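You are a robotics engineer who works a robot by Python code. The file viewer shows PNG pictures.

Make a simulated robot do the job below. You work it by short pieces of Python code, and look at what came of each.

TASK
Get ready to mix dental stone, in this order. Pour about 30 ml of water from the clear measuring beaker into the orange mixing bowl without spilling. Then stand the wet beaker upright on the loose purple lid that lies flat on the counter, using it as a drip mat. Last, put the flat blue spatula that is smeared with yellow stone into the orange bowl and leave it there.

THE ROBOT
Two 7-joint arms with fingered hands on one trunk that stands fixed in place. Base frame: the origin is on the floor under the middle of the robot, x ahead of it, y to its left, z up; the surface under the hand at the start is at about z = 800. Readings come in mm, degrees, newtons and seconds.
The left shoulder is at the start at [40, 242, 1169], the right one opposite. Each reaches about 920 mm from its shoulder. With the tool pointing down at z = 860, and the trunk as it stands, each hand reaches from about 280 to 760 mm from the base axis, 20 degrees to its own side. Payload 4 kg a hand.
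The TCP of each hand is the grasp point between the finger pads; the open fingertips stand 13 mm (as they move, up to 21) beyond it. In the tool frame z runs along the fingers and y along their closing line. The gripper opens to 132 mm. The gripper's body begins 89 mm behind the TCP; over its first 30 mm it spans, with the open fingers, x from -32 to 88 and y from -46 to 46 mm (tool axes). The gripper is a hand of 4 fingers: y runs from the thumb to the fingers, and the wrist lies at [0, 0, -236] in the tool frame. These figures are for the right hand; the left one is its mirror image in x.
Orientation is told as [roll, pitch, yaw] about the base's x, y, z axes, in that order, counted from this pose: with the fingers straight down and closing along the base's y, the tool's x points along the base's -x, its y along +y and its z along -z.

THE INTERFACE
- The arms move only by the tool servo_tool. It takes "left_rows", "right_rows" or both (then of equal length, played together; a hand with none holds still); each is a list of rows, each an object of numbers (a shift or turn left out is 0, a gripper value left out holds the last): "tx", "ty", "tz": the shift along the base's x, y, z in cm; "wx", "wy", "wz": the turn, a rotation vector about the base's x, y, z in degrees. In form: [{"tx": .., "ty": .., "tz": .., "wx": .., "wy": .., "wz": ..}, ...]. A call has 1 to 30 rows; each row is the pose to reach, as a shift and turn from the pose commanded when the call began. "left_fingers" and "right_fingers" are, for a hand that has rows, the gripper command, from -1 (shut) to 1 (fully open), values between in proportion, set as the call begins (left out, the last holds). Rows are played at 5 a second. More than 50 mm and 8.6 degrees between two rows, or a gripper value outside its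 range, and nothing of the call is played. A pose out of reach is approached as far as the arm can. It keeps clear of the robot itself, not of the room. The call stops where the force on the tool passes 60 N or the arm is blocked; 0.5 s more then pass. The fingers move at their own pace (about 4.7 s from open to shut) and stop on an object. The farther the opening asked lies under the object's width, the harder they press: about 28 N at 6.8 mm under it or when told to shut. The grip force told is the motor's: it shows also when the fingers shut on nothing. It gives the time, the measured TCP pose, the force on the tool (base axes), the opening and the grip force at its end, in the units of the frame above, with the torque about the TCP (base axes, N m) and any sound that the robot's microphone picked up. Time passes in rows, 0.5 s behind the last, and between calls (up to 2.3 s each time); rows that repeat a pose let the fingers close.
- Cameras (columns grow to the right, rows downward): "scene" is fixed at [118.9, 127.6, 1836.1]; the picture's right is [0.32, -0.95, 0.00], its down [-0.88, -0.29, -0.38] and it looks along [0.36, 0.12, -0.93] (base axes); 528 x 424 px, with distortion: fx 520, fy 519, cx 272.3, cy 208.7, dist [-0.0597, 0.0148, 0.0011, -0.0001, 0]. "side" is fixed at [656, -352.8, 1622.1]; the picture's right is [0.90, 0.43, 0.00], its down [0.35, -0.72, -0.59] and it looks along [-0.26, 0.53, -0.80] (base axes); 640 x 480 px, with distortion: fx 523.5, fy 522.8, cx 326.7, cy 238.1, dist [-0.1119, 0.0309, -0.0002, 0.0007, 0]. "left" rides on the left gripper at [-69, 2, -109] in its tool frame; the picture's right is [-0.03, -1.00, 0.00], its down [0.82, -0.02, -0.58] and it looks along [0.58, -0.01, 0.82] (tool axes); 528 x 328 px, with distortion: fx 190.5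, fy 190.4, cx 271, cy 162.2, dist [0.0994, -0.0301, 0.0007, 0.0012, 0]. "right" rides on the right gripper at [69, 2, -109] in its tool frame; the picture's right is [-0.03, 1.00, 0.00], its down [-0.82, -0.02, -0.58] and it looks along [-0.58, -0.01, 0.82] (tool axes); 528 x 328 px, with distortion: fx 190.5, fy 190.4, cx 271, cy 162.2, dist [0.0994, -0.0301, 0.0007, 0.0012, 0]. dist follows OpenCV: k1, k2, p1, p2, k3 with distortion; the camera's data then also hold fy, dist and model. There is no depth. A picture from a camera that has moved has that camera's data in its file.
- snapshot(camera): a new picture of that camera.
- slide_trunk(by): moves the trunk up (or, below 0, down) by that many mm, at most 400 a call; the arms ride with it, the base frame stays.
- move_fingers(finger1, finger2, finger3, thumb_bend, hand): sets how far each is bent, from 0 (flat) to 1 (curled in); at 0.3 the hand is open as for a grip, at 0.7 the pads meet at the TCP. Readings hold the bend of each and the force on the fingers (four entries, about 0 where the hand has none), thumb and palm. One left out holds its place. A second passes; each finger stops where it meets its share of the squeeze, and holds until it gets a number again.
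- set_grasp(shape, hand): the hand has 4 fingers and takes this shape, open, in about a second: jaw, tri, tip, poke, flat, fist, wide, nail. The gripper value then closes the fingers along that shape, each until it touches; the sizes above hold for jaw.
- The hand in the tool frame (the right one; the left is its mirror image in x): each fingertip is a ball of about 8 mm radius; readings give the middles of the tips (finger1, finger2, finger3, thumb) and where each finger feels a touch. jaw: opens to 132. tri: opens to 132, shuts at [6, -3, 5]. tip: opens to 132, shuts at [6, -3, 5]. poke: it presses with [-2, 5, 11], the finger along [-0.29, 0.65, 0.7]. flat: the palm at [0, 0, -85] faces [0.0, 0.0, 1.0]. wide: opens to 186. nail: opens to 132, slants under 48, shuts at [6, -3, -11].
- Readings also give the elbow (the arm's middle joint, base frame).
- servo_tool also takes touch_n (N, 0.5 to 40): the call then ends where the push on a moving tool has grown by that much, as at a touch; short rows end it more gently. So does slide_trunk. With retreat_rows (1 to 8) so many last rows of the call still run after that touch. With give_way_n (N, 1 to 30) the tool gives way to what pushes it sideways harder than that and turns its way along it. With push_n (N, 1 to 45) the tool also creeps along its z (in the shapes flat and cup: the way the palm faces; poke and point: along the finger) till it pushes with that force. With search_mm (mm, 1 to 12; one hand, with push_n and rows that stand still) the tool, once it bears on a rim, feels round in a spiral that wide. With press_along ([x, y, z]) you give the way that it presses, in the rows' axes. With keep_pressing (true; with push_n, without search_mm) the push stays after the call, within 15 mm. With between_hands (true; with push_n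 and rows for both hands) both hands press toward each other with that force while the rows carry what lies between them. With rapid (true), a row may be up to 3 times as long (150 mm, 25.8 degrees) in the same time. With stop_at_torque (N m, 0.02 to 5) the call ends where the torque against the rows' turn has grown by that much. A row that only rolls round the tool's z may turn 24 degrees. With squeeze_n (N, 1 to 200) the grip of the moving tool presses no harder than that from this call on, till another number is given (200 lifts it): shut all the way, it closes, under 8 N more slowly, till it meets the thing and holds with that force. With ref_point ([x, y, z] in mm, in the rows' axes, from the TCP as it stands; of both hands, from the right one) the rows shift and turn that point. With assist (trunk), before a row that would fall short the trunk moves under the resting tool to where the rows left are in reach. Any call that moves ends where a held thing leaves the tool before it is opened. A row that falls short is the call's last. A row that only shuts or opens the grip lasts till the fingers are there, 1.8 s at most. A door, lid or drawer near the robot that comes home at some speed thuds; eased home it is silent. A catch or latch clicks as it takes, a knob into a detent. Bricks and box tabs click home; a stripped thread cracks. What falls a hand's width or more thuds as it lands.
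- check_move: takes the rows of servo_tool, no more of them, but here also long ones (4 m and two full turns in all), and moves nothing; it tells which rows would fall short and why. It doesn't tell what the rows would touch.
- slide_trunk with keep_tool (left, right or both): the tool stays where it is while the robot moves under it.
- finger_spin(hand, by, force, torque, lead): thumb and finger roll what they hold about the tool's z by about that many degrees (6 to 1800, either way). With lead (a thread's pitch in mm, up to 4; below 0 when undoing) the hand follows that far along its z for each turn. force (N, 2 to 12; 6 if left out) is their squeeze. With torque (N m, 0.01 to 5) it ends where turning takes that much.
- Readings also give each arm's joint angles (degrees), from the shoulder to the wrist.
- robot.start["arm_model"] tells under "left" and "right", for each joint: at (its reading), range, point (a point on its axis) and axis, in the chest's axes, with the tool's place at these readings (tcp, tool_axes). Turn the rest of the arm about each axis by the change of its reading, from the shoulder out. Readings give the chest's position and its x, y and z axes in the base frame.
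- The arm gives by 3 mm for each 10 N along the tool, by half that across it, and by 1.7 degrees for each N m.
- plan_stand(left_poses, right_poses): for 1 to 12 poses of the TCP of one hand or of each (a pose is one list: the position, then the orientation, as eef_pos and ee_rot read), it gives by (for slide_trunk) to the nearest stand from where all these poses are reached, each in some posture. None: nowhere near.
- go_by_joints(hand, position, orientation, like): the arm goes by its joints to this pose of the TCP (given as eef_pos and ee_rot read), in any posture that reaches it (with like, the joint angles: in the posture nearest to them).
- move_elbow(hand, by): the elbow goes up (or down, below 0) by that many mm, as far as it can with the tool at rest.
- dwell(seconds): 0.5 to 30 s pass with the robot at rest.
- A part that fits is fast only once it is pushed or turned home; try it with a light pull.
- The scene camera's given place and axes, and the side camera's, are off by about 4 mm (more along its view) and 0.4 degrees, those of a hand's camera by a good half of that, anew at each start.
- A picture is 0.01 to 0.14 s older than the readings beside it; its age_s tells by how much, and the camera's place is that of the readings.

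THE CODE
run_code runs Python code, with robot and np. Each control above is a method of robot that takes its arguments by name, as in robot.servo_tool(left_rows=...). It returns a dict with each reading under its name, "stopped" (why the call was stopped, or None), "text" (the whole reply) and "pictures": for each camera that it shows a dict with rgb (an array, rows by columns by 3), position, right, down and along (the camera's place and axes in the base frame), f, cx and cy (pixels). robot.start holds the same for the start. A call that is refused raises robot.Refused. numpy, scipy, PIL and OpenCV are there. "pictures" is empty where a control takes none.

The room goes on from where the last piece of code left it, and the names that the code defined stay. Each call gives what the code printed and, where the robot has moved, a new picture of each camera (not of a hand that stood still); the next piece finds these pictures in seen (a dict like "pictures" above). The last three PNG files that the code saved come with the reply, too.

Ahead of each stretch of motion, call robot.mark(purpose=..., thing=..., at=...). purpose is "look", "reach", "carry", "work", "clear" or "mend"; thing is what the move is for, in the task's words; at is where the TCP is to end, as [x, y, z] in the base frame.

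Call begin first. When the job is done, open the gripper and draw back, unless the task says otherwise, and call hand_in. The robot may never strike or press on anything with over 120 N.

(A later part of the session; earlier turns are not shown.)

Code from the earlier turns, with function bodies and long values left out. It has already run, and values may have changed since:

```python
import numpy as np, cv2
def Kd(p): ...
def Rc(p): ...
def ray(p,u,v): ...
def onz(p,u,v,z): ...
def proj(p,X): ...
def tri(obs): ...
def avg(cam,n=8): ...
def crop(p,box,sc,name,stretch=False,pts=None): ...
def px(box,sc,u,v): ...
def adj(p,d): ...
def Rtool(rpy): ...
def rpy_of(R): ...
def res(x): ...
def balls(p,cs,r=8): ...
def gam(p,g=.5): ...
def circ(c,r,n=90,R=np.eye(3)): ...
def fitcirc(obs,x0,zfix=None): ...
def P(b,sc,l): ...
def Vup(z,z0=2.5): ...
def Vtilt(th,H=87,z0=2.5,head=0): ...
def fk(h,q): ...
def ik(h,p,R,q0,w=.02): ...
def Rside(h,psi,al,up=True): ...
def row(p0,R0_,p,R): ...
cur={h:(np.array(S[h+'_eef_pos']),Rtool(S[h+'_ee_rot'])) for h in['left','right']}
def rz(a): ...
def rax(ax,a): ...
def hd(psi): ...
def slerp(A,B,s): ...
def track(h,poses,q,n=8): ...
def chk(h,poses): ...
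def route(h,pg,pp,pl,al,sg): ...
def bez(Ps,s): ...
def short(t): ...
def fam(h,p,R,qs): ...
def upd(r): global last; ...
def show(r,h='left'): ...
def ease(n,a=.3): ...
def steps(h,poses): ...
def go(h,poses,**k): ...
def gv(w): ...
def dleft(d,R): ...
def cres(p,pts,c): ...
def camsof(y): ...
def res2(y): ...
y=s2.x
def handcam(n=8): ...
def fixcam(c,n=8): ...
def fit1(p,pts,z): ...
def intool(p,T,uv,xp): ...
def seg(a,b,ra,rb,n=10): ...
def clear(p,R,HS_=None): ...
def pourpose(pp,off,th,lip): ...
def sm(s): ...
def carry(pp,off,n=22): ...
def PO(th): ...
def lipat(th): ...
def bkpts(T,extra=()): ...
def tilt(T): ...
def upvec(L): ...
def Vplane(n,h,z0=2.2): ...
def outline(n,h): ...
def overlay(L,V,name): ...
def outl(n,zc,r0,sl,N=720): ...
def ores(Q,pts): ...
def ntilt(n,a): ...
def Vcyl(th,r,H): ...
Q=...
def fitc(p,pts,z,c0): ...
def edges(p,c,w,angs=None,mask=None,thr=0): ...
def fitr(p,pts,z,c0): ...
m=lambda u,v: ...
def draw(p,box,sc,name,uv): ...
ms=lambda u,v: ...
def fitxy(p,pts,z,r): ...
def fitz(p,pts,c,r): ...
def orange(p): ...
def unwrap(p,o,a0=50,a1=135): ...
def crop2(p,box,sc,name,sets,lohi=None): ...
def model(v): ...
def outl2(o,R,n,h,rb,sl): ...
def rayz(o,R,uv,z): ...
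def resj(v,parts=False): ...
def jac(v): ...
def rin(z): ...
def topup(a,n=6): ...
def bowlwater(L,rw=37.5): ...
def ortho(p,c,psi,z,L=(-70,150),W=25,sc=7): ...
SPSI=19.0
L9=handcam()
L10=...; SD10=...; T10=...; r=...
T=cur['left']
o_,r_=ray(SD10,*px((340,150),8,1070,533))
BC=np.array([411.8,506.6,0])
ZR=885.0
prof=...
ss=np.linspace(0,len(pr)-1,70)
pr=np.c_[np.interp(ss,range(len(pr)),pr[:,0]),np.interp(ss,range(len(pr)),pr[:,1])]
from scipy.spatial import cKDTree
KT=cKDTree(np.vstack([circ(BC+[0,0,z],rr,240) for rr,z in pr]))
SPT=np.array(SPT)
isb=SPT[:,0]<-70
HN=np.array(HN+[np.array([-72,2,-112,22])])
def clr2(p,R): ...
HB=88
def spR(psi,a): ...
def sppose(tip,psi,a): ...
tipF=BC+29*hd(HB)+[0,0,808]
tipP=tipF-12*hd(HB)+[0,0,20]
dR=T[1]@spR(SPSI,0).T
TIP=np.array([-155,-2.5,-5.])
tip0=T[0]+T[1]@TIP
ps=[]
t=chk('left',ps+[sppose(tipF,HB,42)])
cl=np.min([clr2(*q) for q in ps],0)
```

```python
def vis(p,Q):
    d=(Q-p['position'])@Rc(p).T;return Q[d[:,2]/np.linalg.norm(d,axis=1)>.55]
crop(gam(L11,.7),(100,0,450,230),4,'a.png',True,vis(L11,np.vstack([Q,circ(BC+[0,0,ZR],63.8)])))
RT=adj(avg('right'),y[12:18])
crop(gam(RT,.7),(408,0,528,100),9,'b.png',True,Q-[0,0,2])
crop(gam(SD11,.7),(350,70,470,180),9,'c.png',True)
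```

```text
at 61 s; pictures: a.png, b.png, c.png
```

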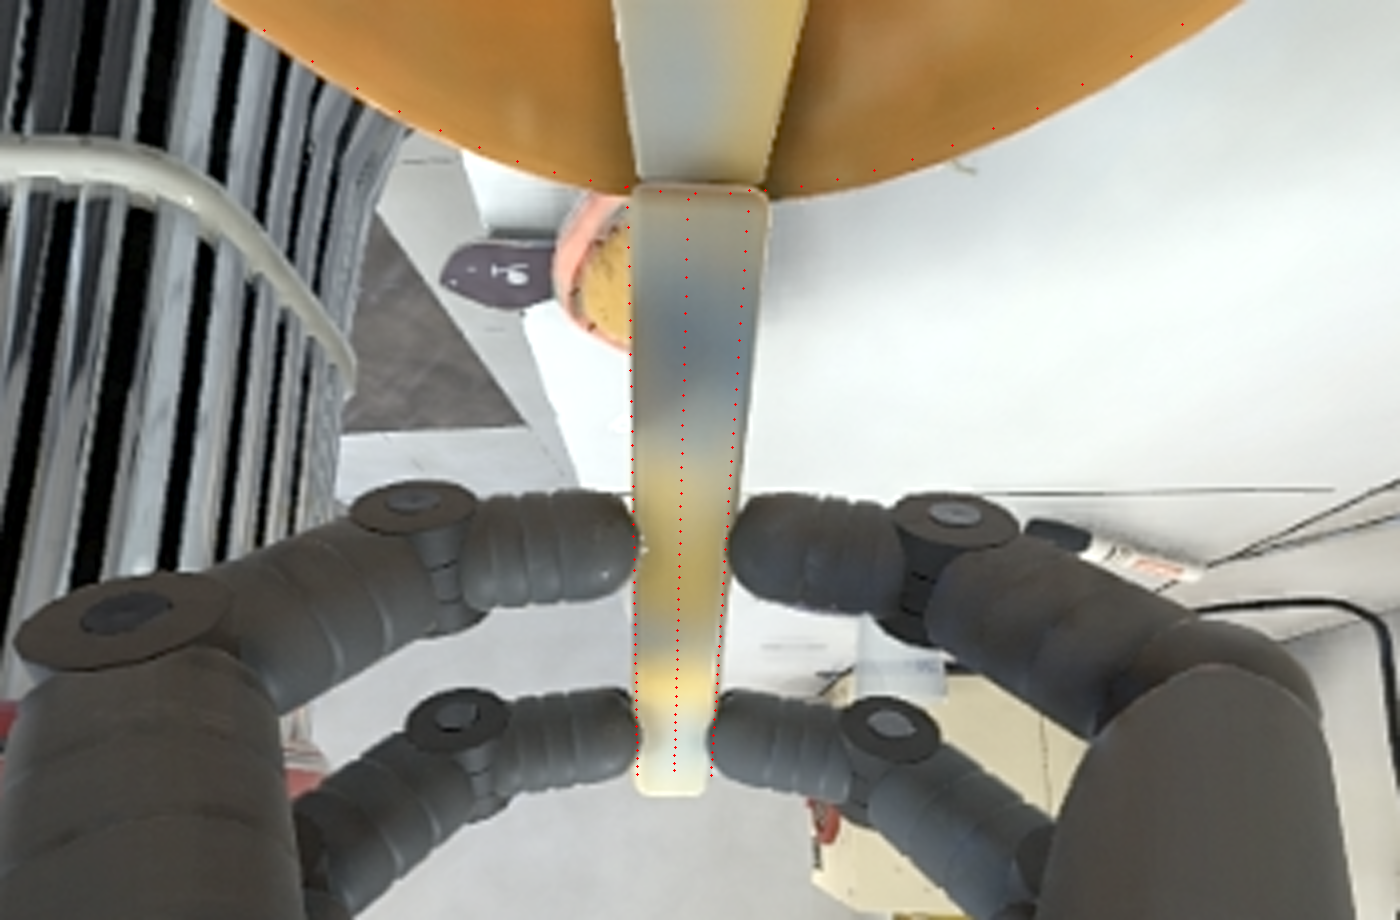

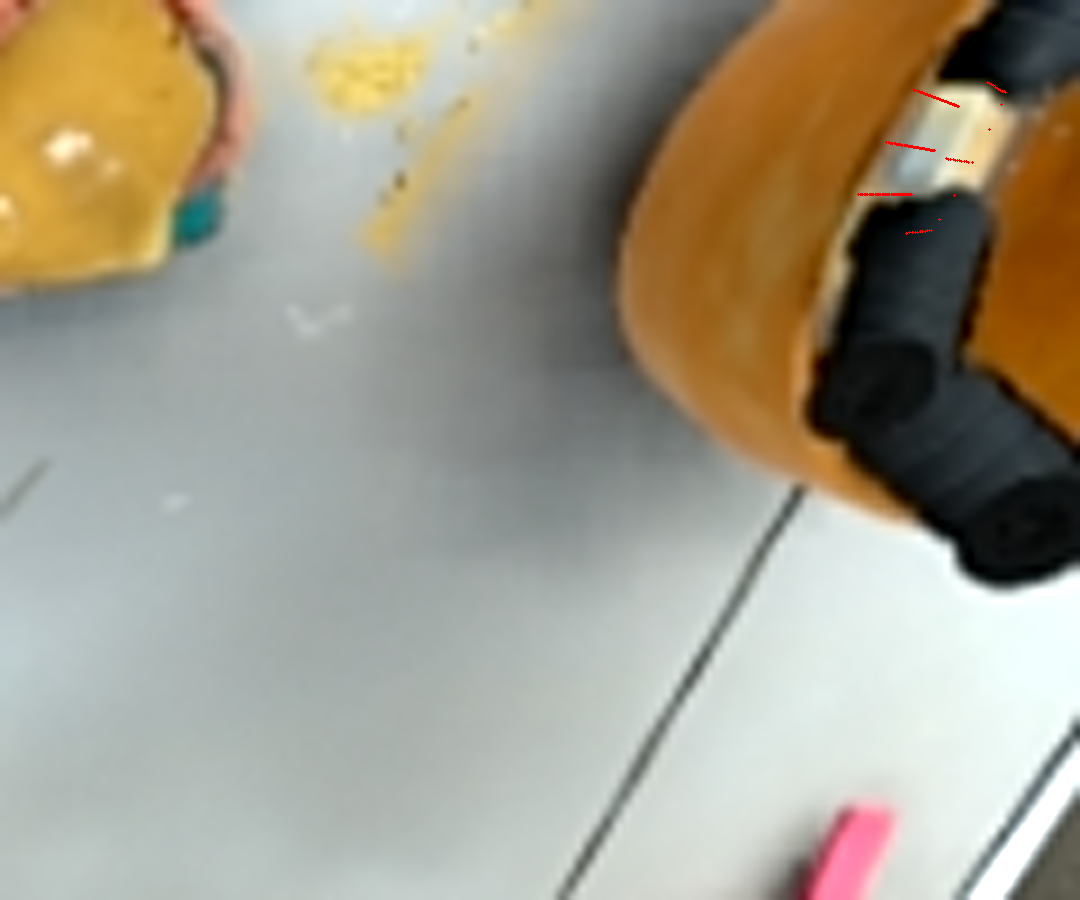

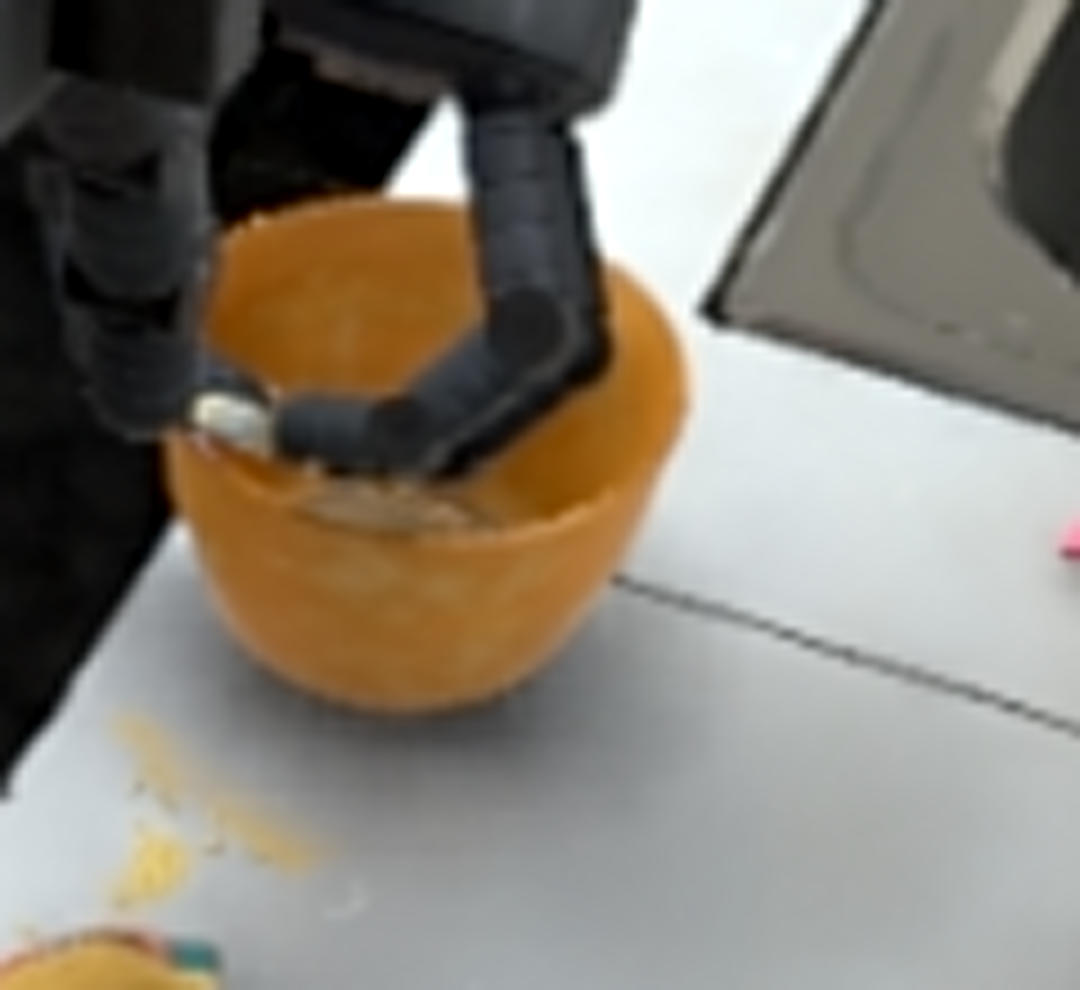

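```python
p0,Ra=cur['left'];pf,Rf=sppose(tipF+[.7,0,-.8],HB,42.2);print(pf,clr2(pf,Rf))
ps=[(p0+(pf-p0)*s,slerp(Ra,Rf,s)) for s in(.12,.32,.52,.69,.81,.9,.96,1)]
r=go('left',ps,touch_n=1.2)
T12=cur['left'];L12=handcam();print(clr2(*T12))
crop(gam(L12,.7),(100,0,450,230),4,'a.png',True,vis(L12,circ(BC+[0,0,ZR],63.8)))
```

```text
[406.88907011 417.55826144 907.61266836] (np.float64(1.5), np.float64(1.0), np.float64(12.1))
t: 63.4
left_eef_pos: [407.6, 416.7, 908.2]
left_ee_rot: [-0.2, 42.3, 88.1]
left_ft_force: [-0.2, 0.5, 1.3]
left_wrist_torque: [0.0, 0.01, -0.02]
left_width: 12.4
left_gripper_force: 5.1
left_shape: nail
left_bend: [0.73, 0.73, 0.72, 0.55]
left_finger forces: [2.5, 3.7, 3.8, 0.0, 2.6, 0.0]
left_fingertips: [[-17.7, 13.7, -10.9], [18.0, 13.3, -11.1], [17.5, -14.0, -10.7], [-18.6, -14.5, -11.0]]
left_touch: [[-18.6, 6.2, -11.1], [18.4, 6.7, -10.3], [18.5, -8.1, -11.2], [-18.4, -8.4, -10.8]]
left_joint angles: [45.9, 85.4, -51.6, 94.7, -51.3, 78.3, -1.8]
left_elbow: [89.3, 593.4, 1142.6]
left joints allow a turn about the tool's z of: [170.0, -170.0]
trunk travel left (down, up): [-396.0, 360.0]
chest position: [20.8, -0.3, 1169.2]
chest axes: [[0.997, 0.0, -0.0779], [0.0, 1.0, -0.0001], [0.0779, 0.0001, 0.997]]
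(np.float64(2.2), np.float64(0.8), np.float64(13.0))
at 63 s; pictures: scene, left, side, a.png
```

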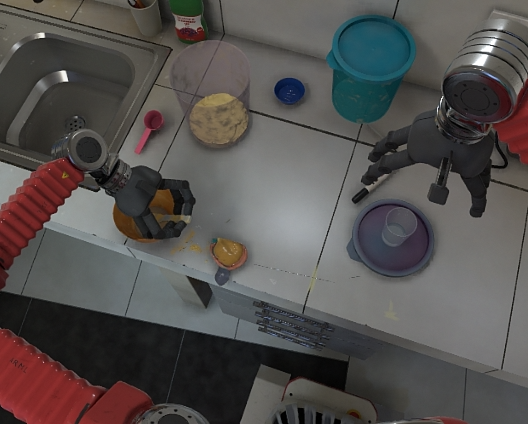

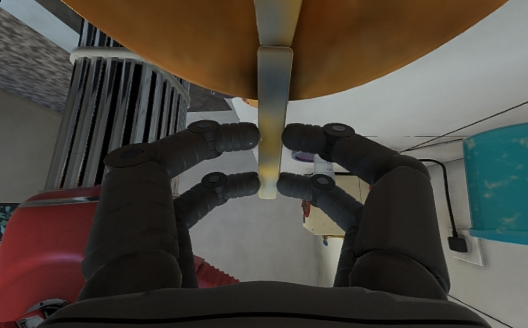

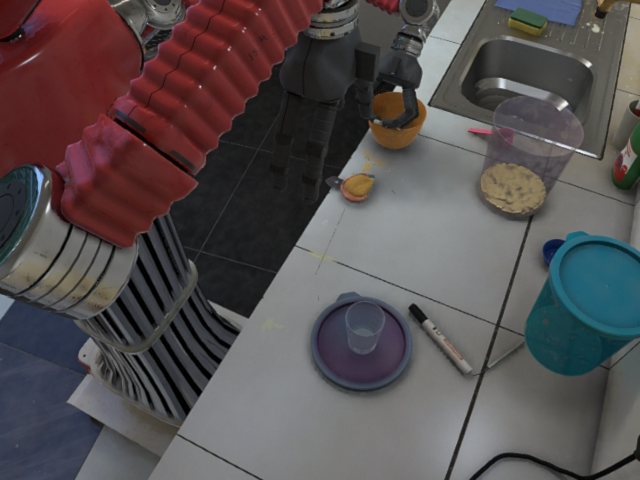

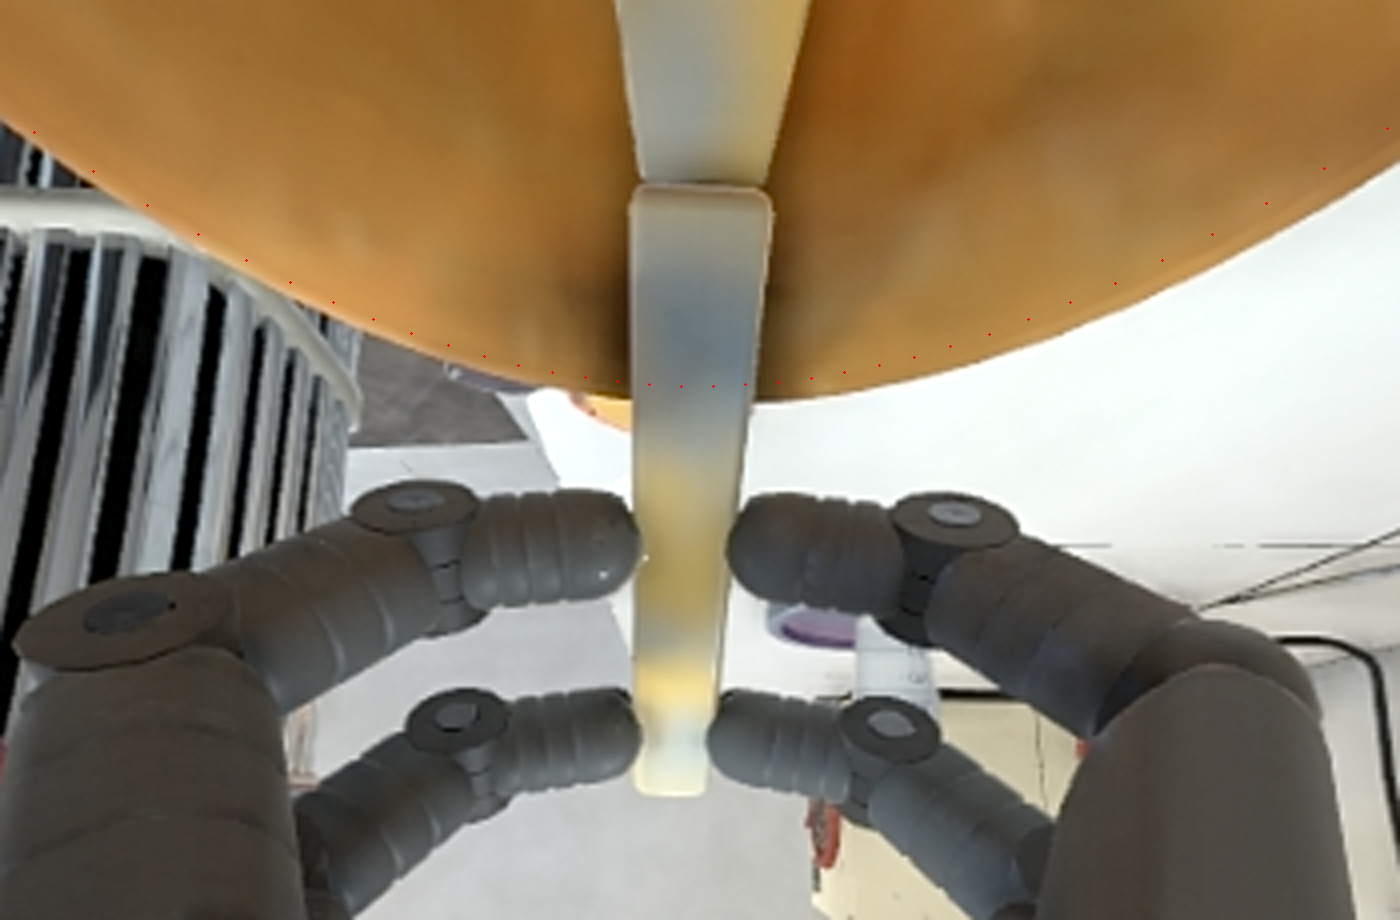

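```python
p0,Ra=cur['left'];END=p0+[0,45,165]
ps=[(p0,Ra)]*2+[(bez([p0,p0+[0,30,50],END],s),Ra) for s in ease(12,.45)]
t=chk('left',ps);print(t,[clr2(*q)[2] for q in ps[:8]])
if 'every row' in t:
    robot.mark(purpose='clear',thing='flat blue spatula in the orange bowl',at=[float(v) for v in END])
    r=go('left',ps,left_fingers=1)
    SCf=fixcam('scene');SDf=fixcam('side');RTf=adj(avg('right'),y[12:18])
    crop(gam(SCf,.8),(95,140,450,300),5,'a.png',True)
    crop(gam(SDf,.8),(290,70,520,400),4,'b.png',True)
    crop(gam(SCf,.8),(100,170,210,260),11,'c.png',True,circ([413.1,508.3,883.4],63.6))
```

```text
every row is in reach [np.float64(13.0), np.float64(13.0), np.float64(13.6), np.float64(16.9), np.float64(24.8), np.float64(38.2), np.float64(56.9), np.float64(79.0)]
t: 69.0
left_eef_pos: [406.9, 463.1, 1073.8]
left_ee_rot: [-0.2, 42.3, 88.1]
left_ft_force: [-0.6, -1.1, 0.4]
left_wrist_torque: [-0.01, -0.02, -0.01]
left_width: 132.1
left_gripper_force: 0.0
left_shape: nail
left_bend: [0.3, 0.3, 0.3, 0.3]
left_finger forces: [0.1, 0.0, 0.0, 0.0, 0.0, 0.0]
left_fingertips: [[-17.4, 74.7, 4.6], [18.6, 73.9, 4.8], [18.5, -74.1, 5.1], [-19.4, -74.5, 4.6]]
left_joint angles: [59.8, 84.6, -38.7, 86.7, -50.5, 103.2, 10.0]
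left_elbow: [97.3, 592.9, 1158.2]
left joints allow a turn about the tool's z of: [180.0, -160.0]
trunk travel left (down, up): [-396.0, 360.0]
chest position: [20.8, -0.3, 1169.2]
chest axes: [[0.997, 0.0, -0.078], [0.0, 1.0, -0.0001], [0.078, 0.0001, 0.997]]
at 69 s; pictures: scene, left, side, a.png, b.png, c.png
```

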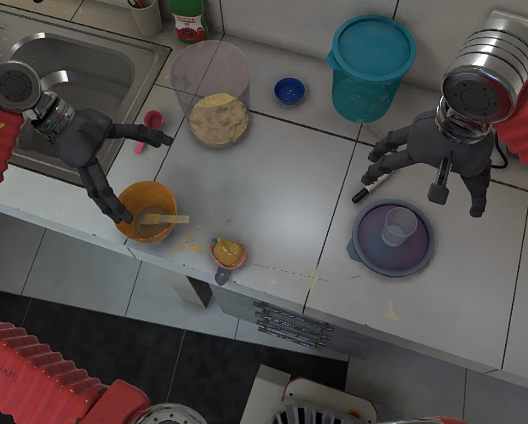

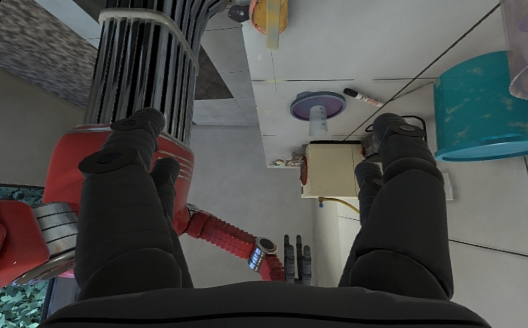

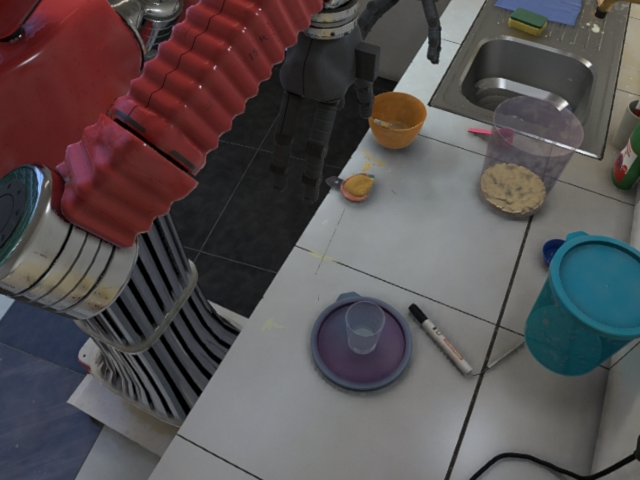

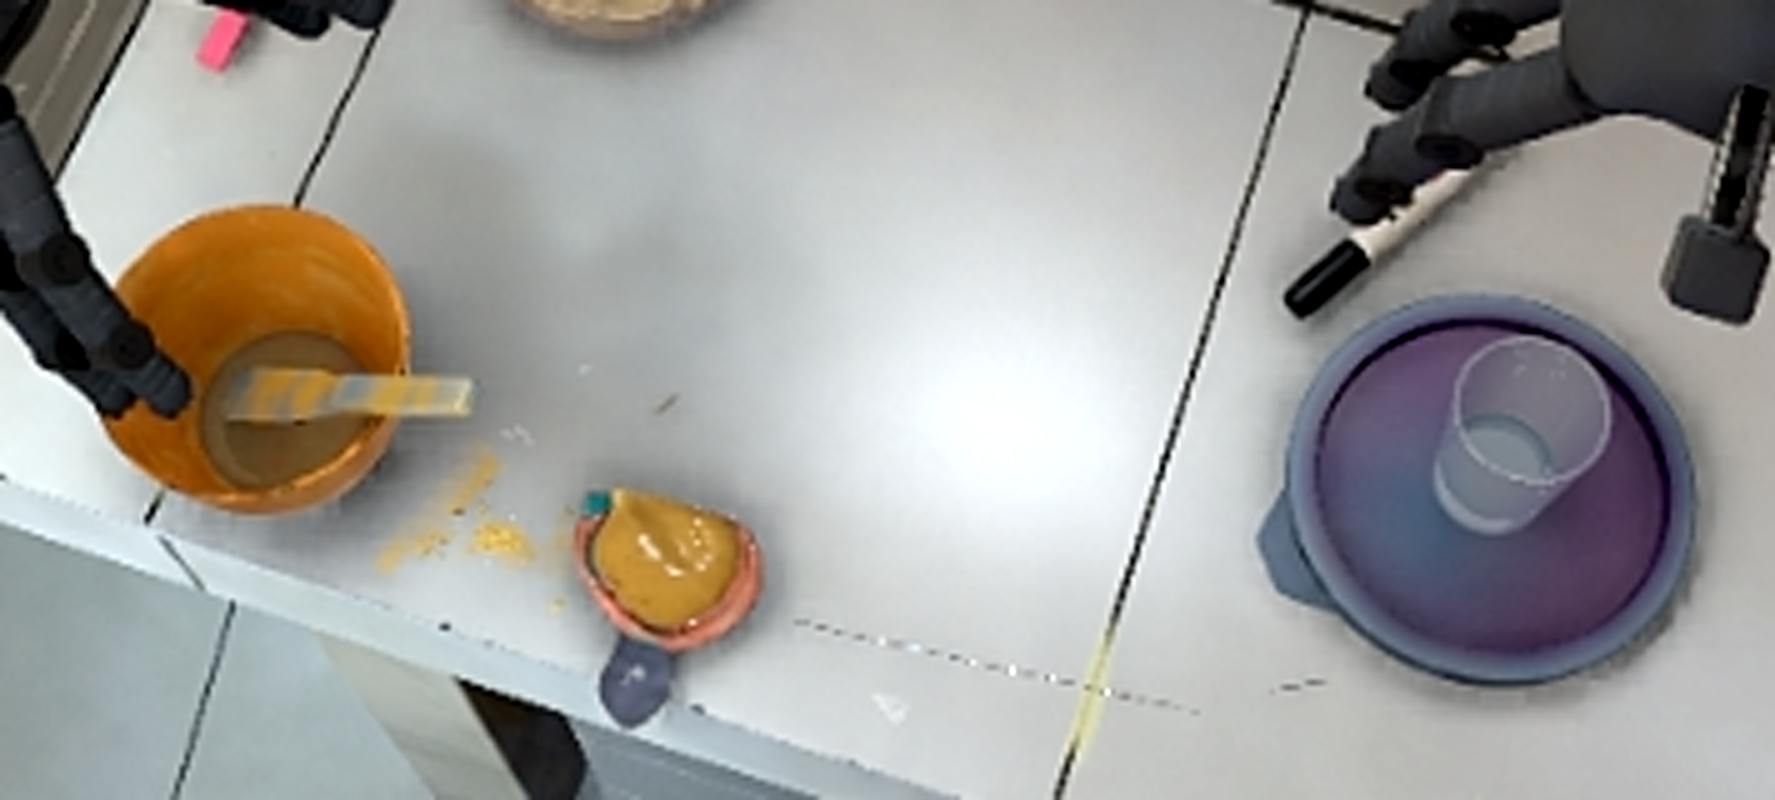

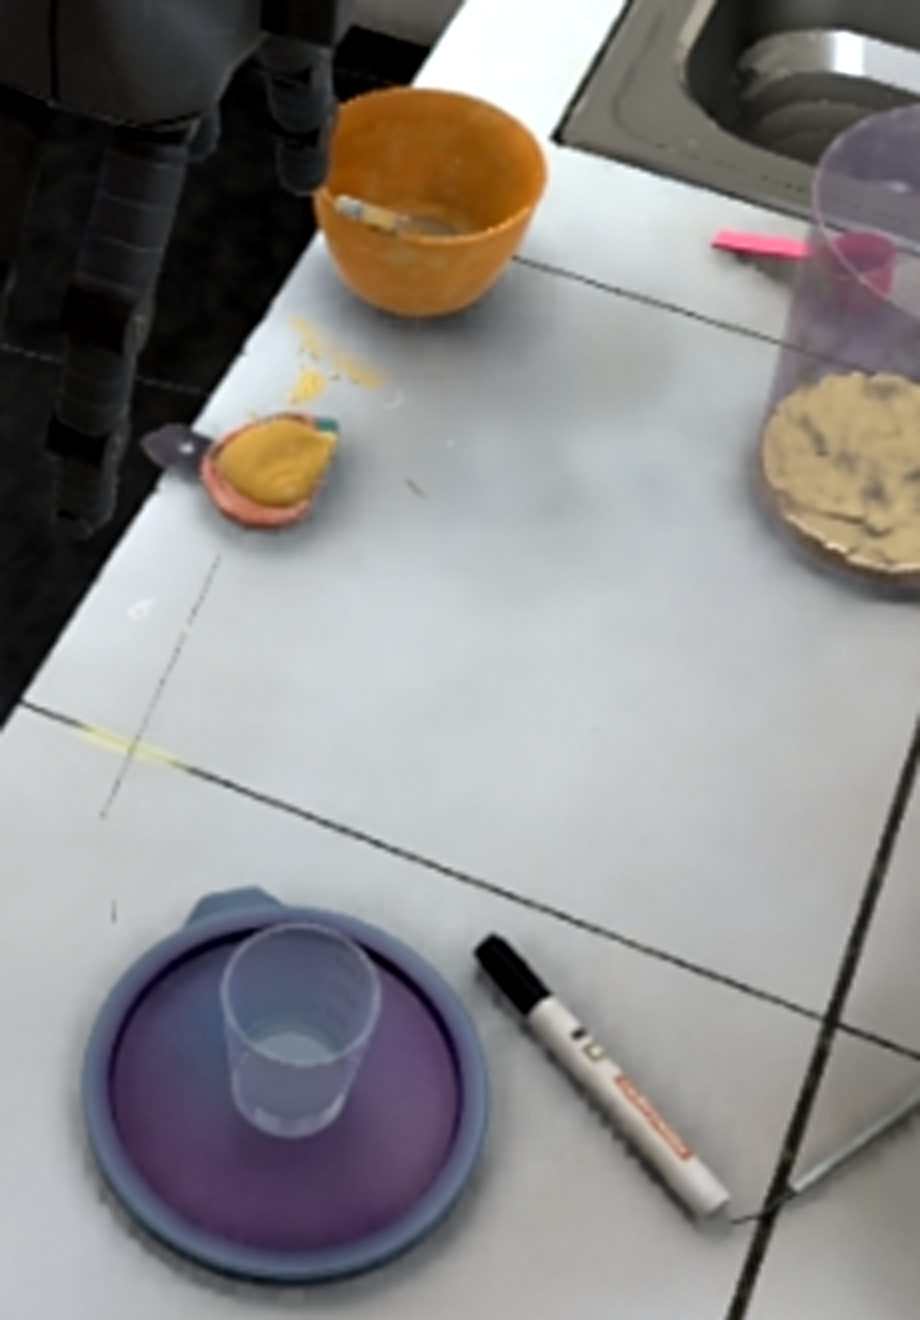

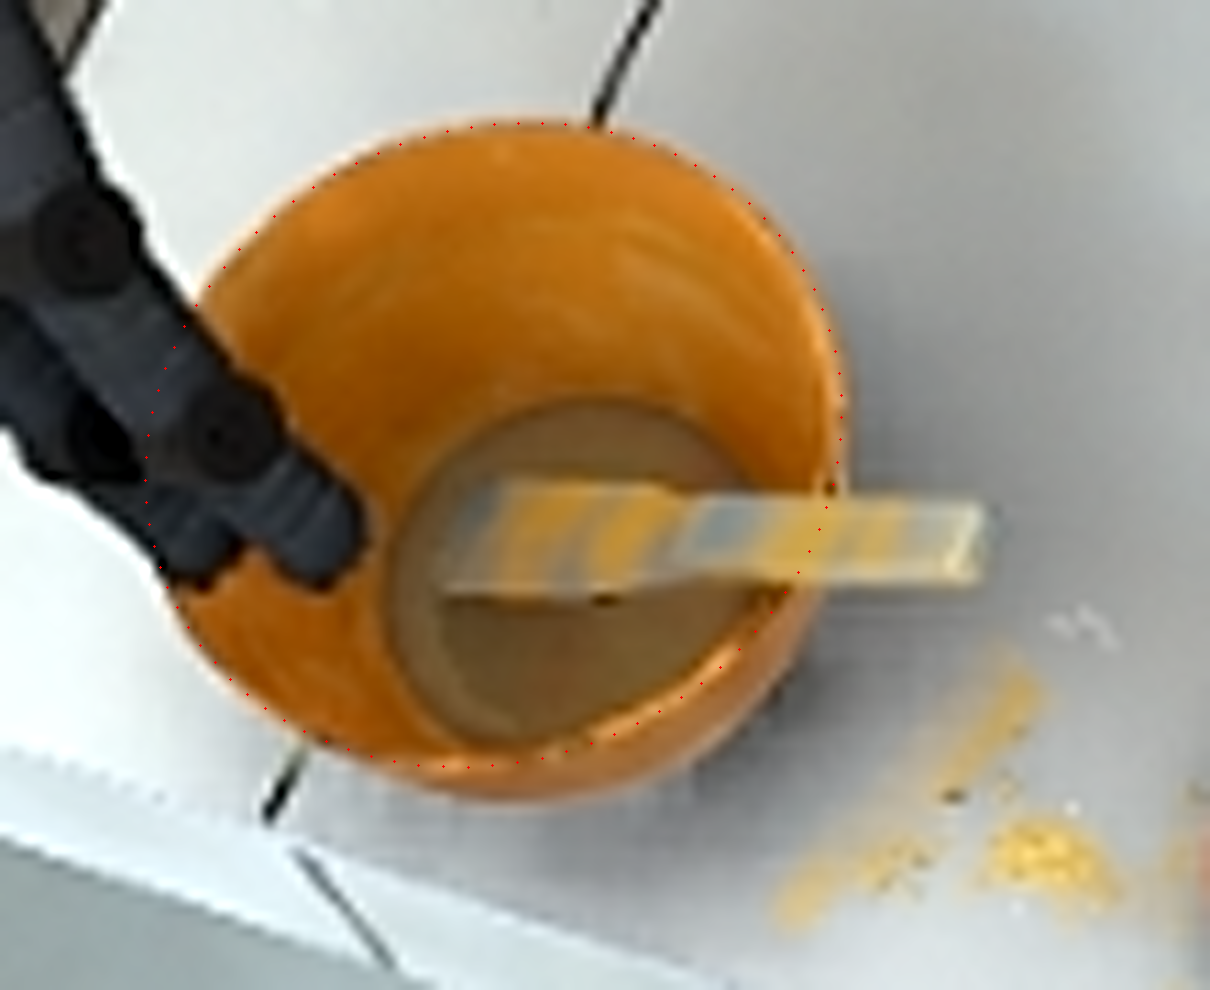

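Request:
hand_in()

```text
Handed in.
```

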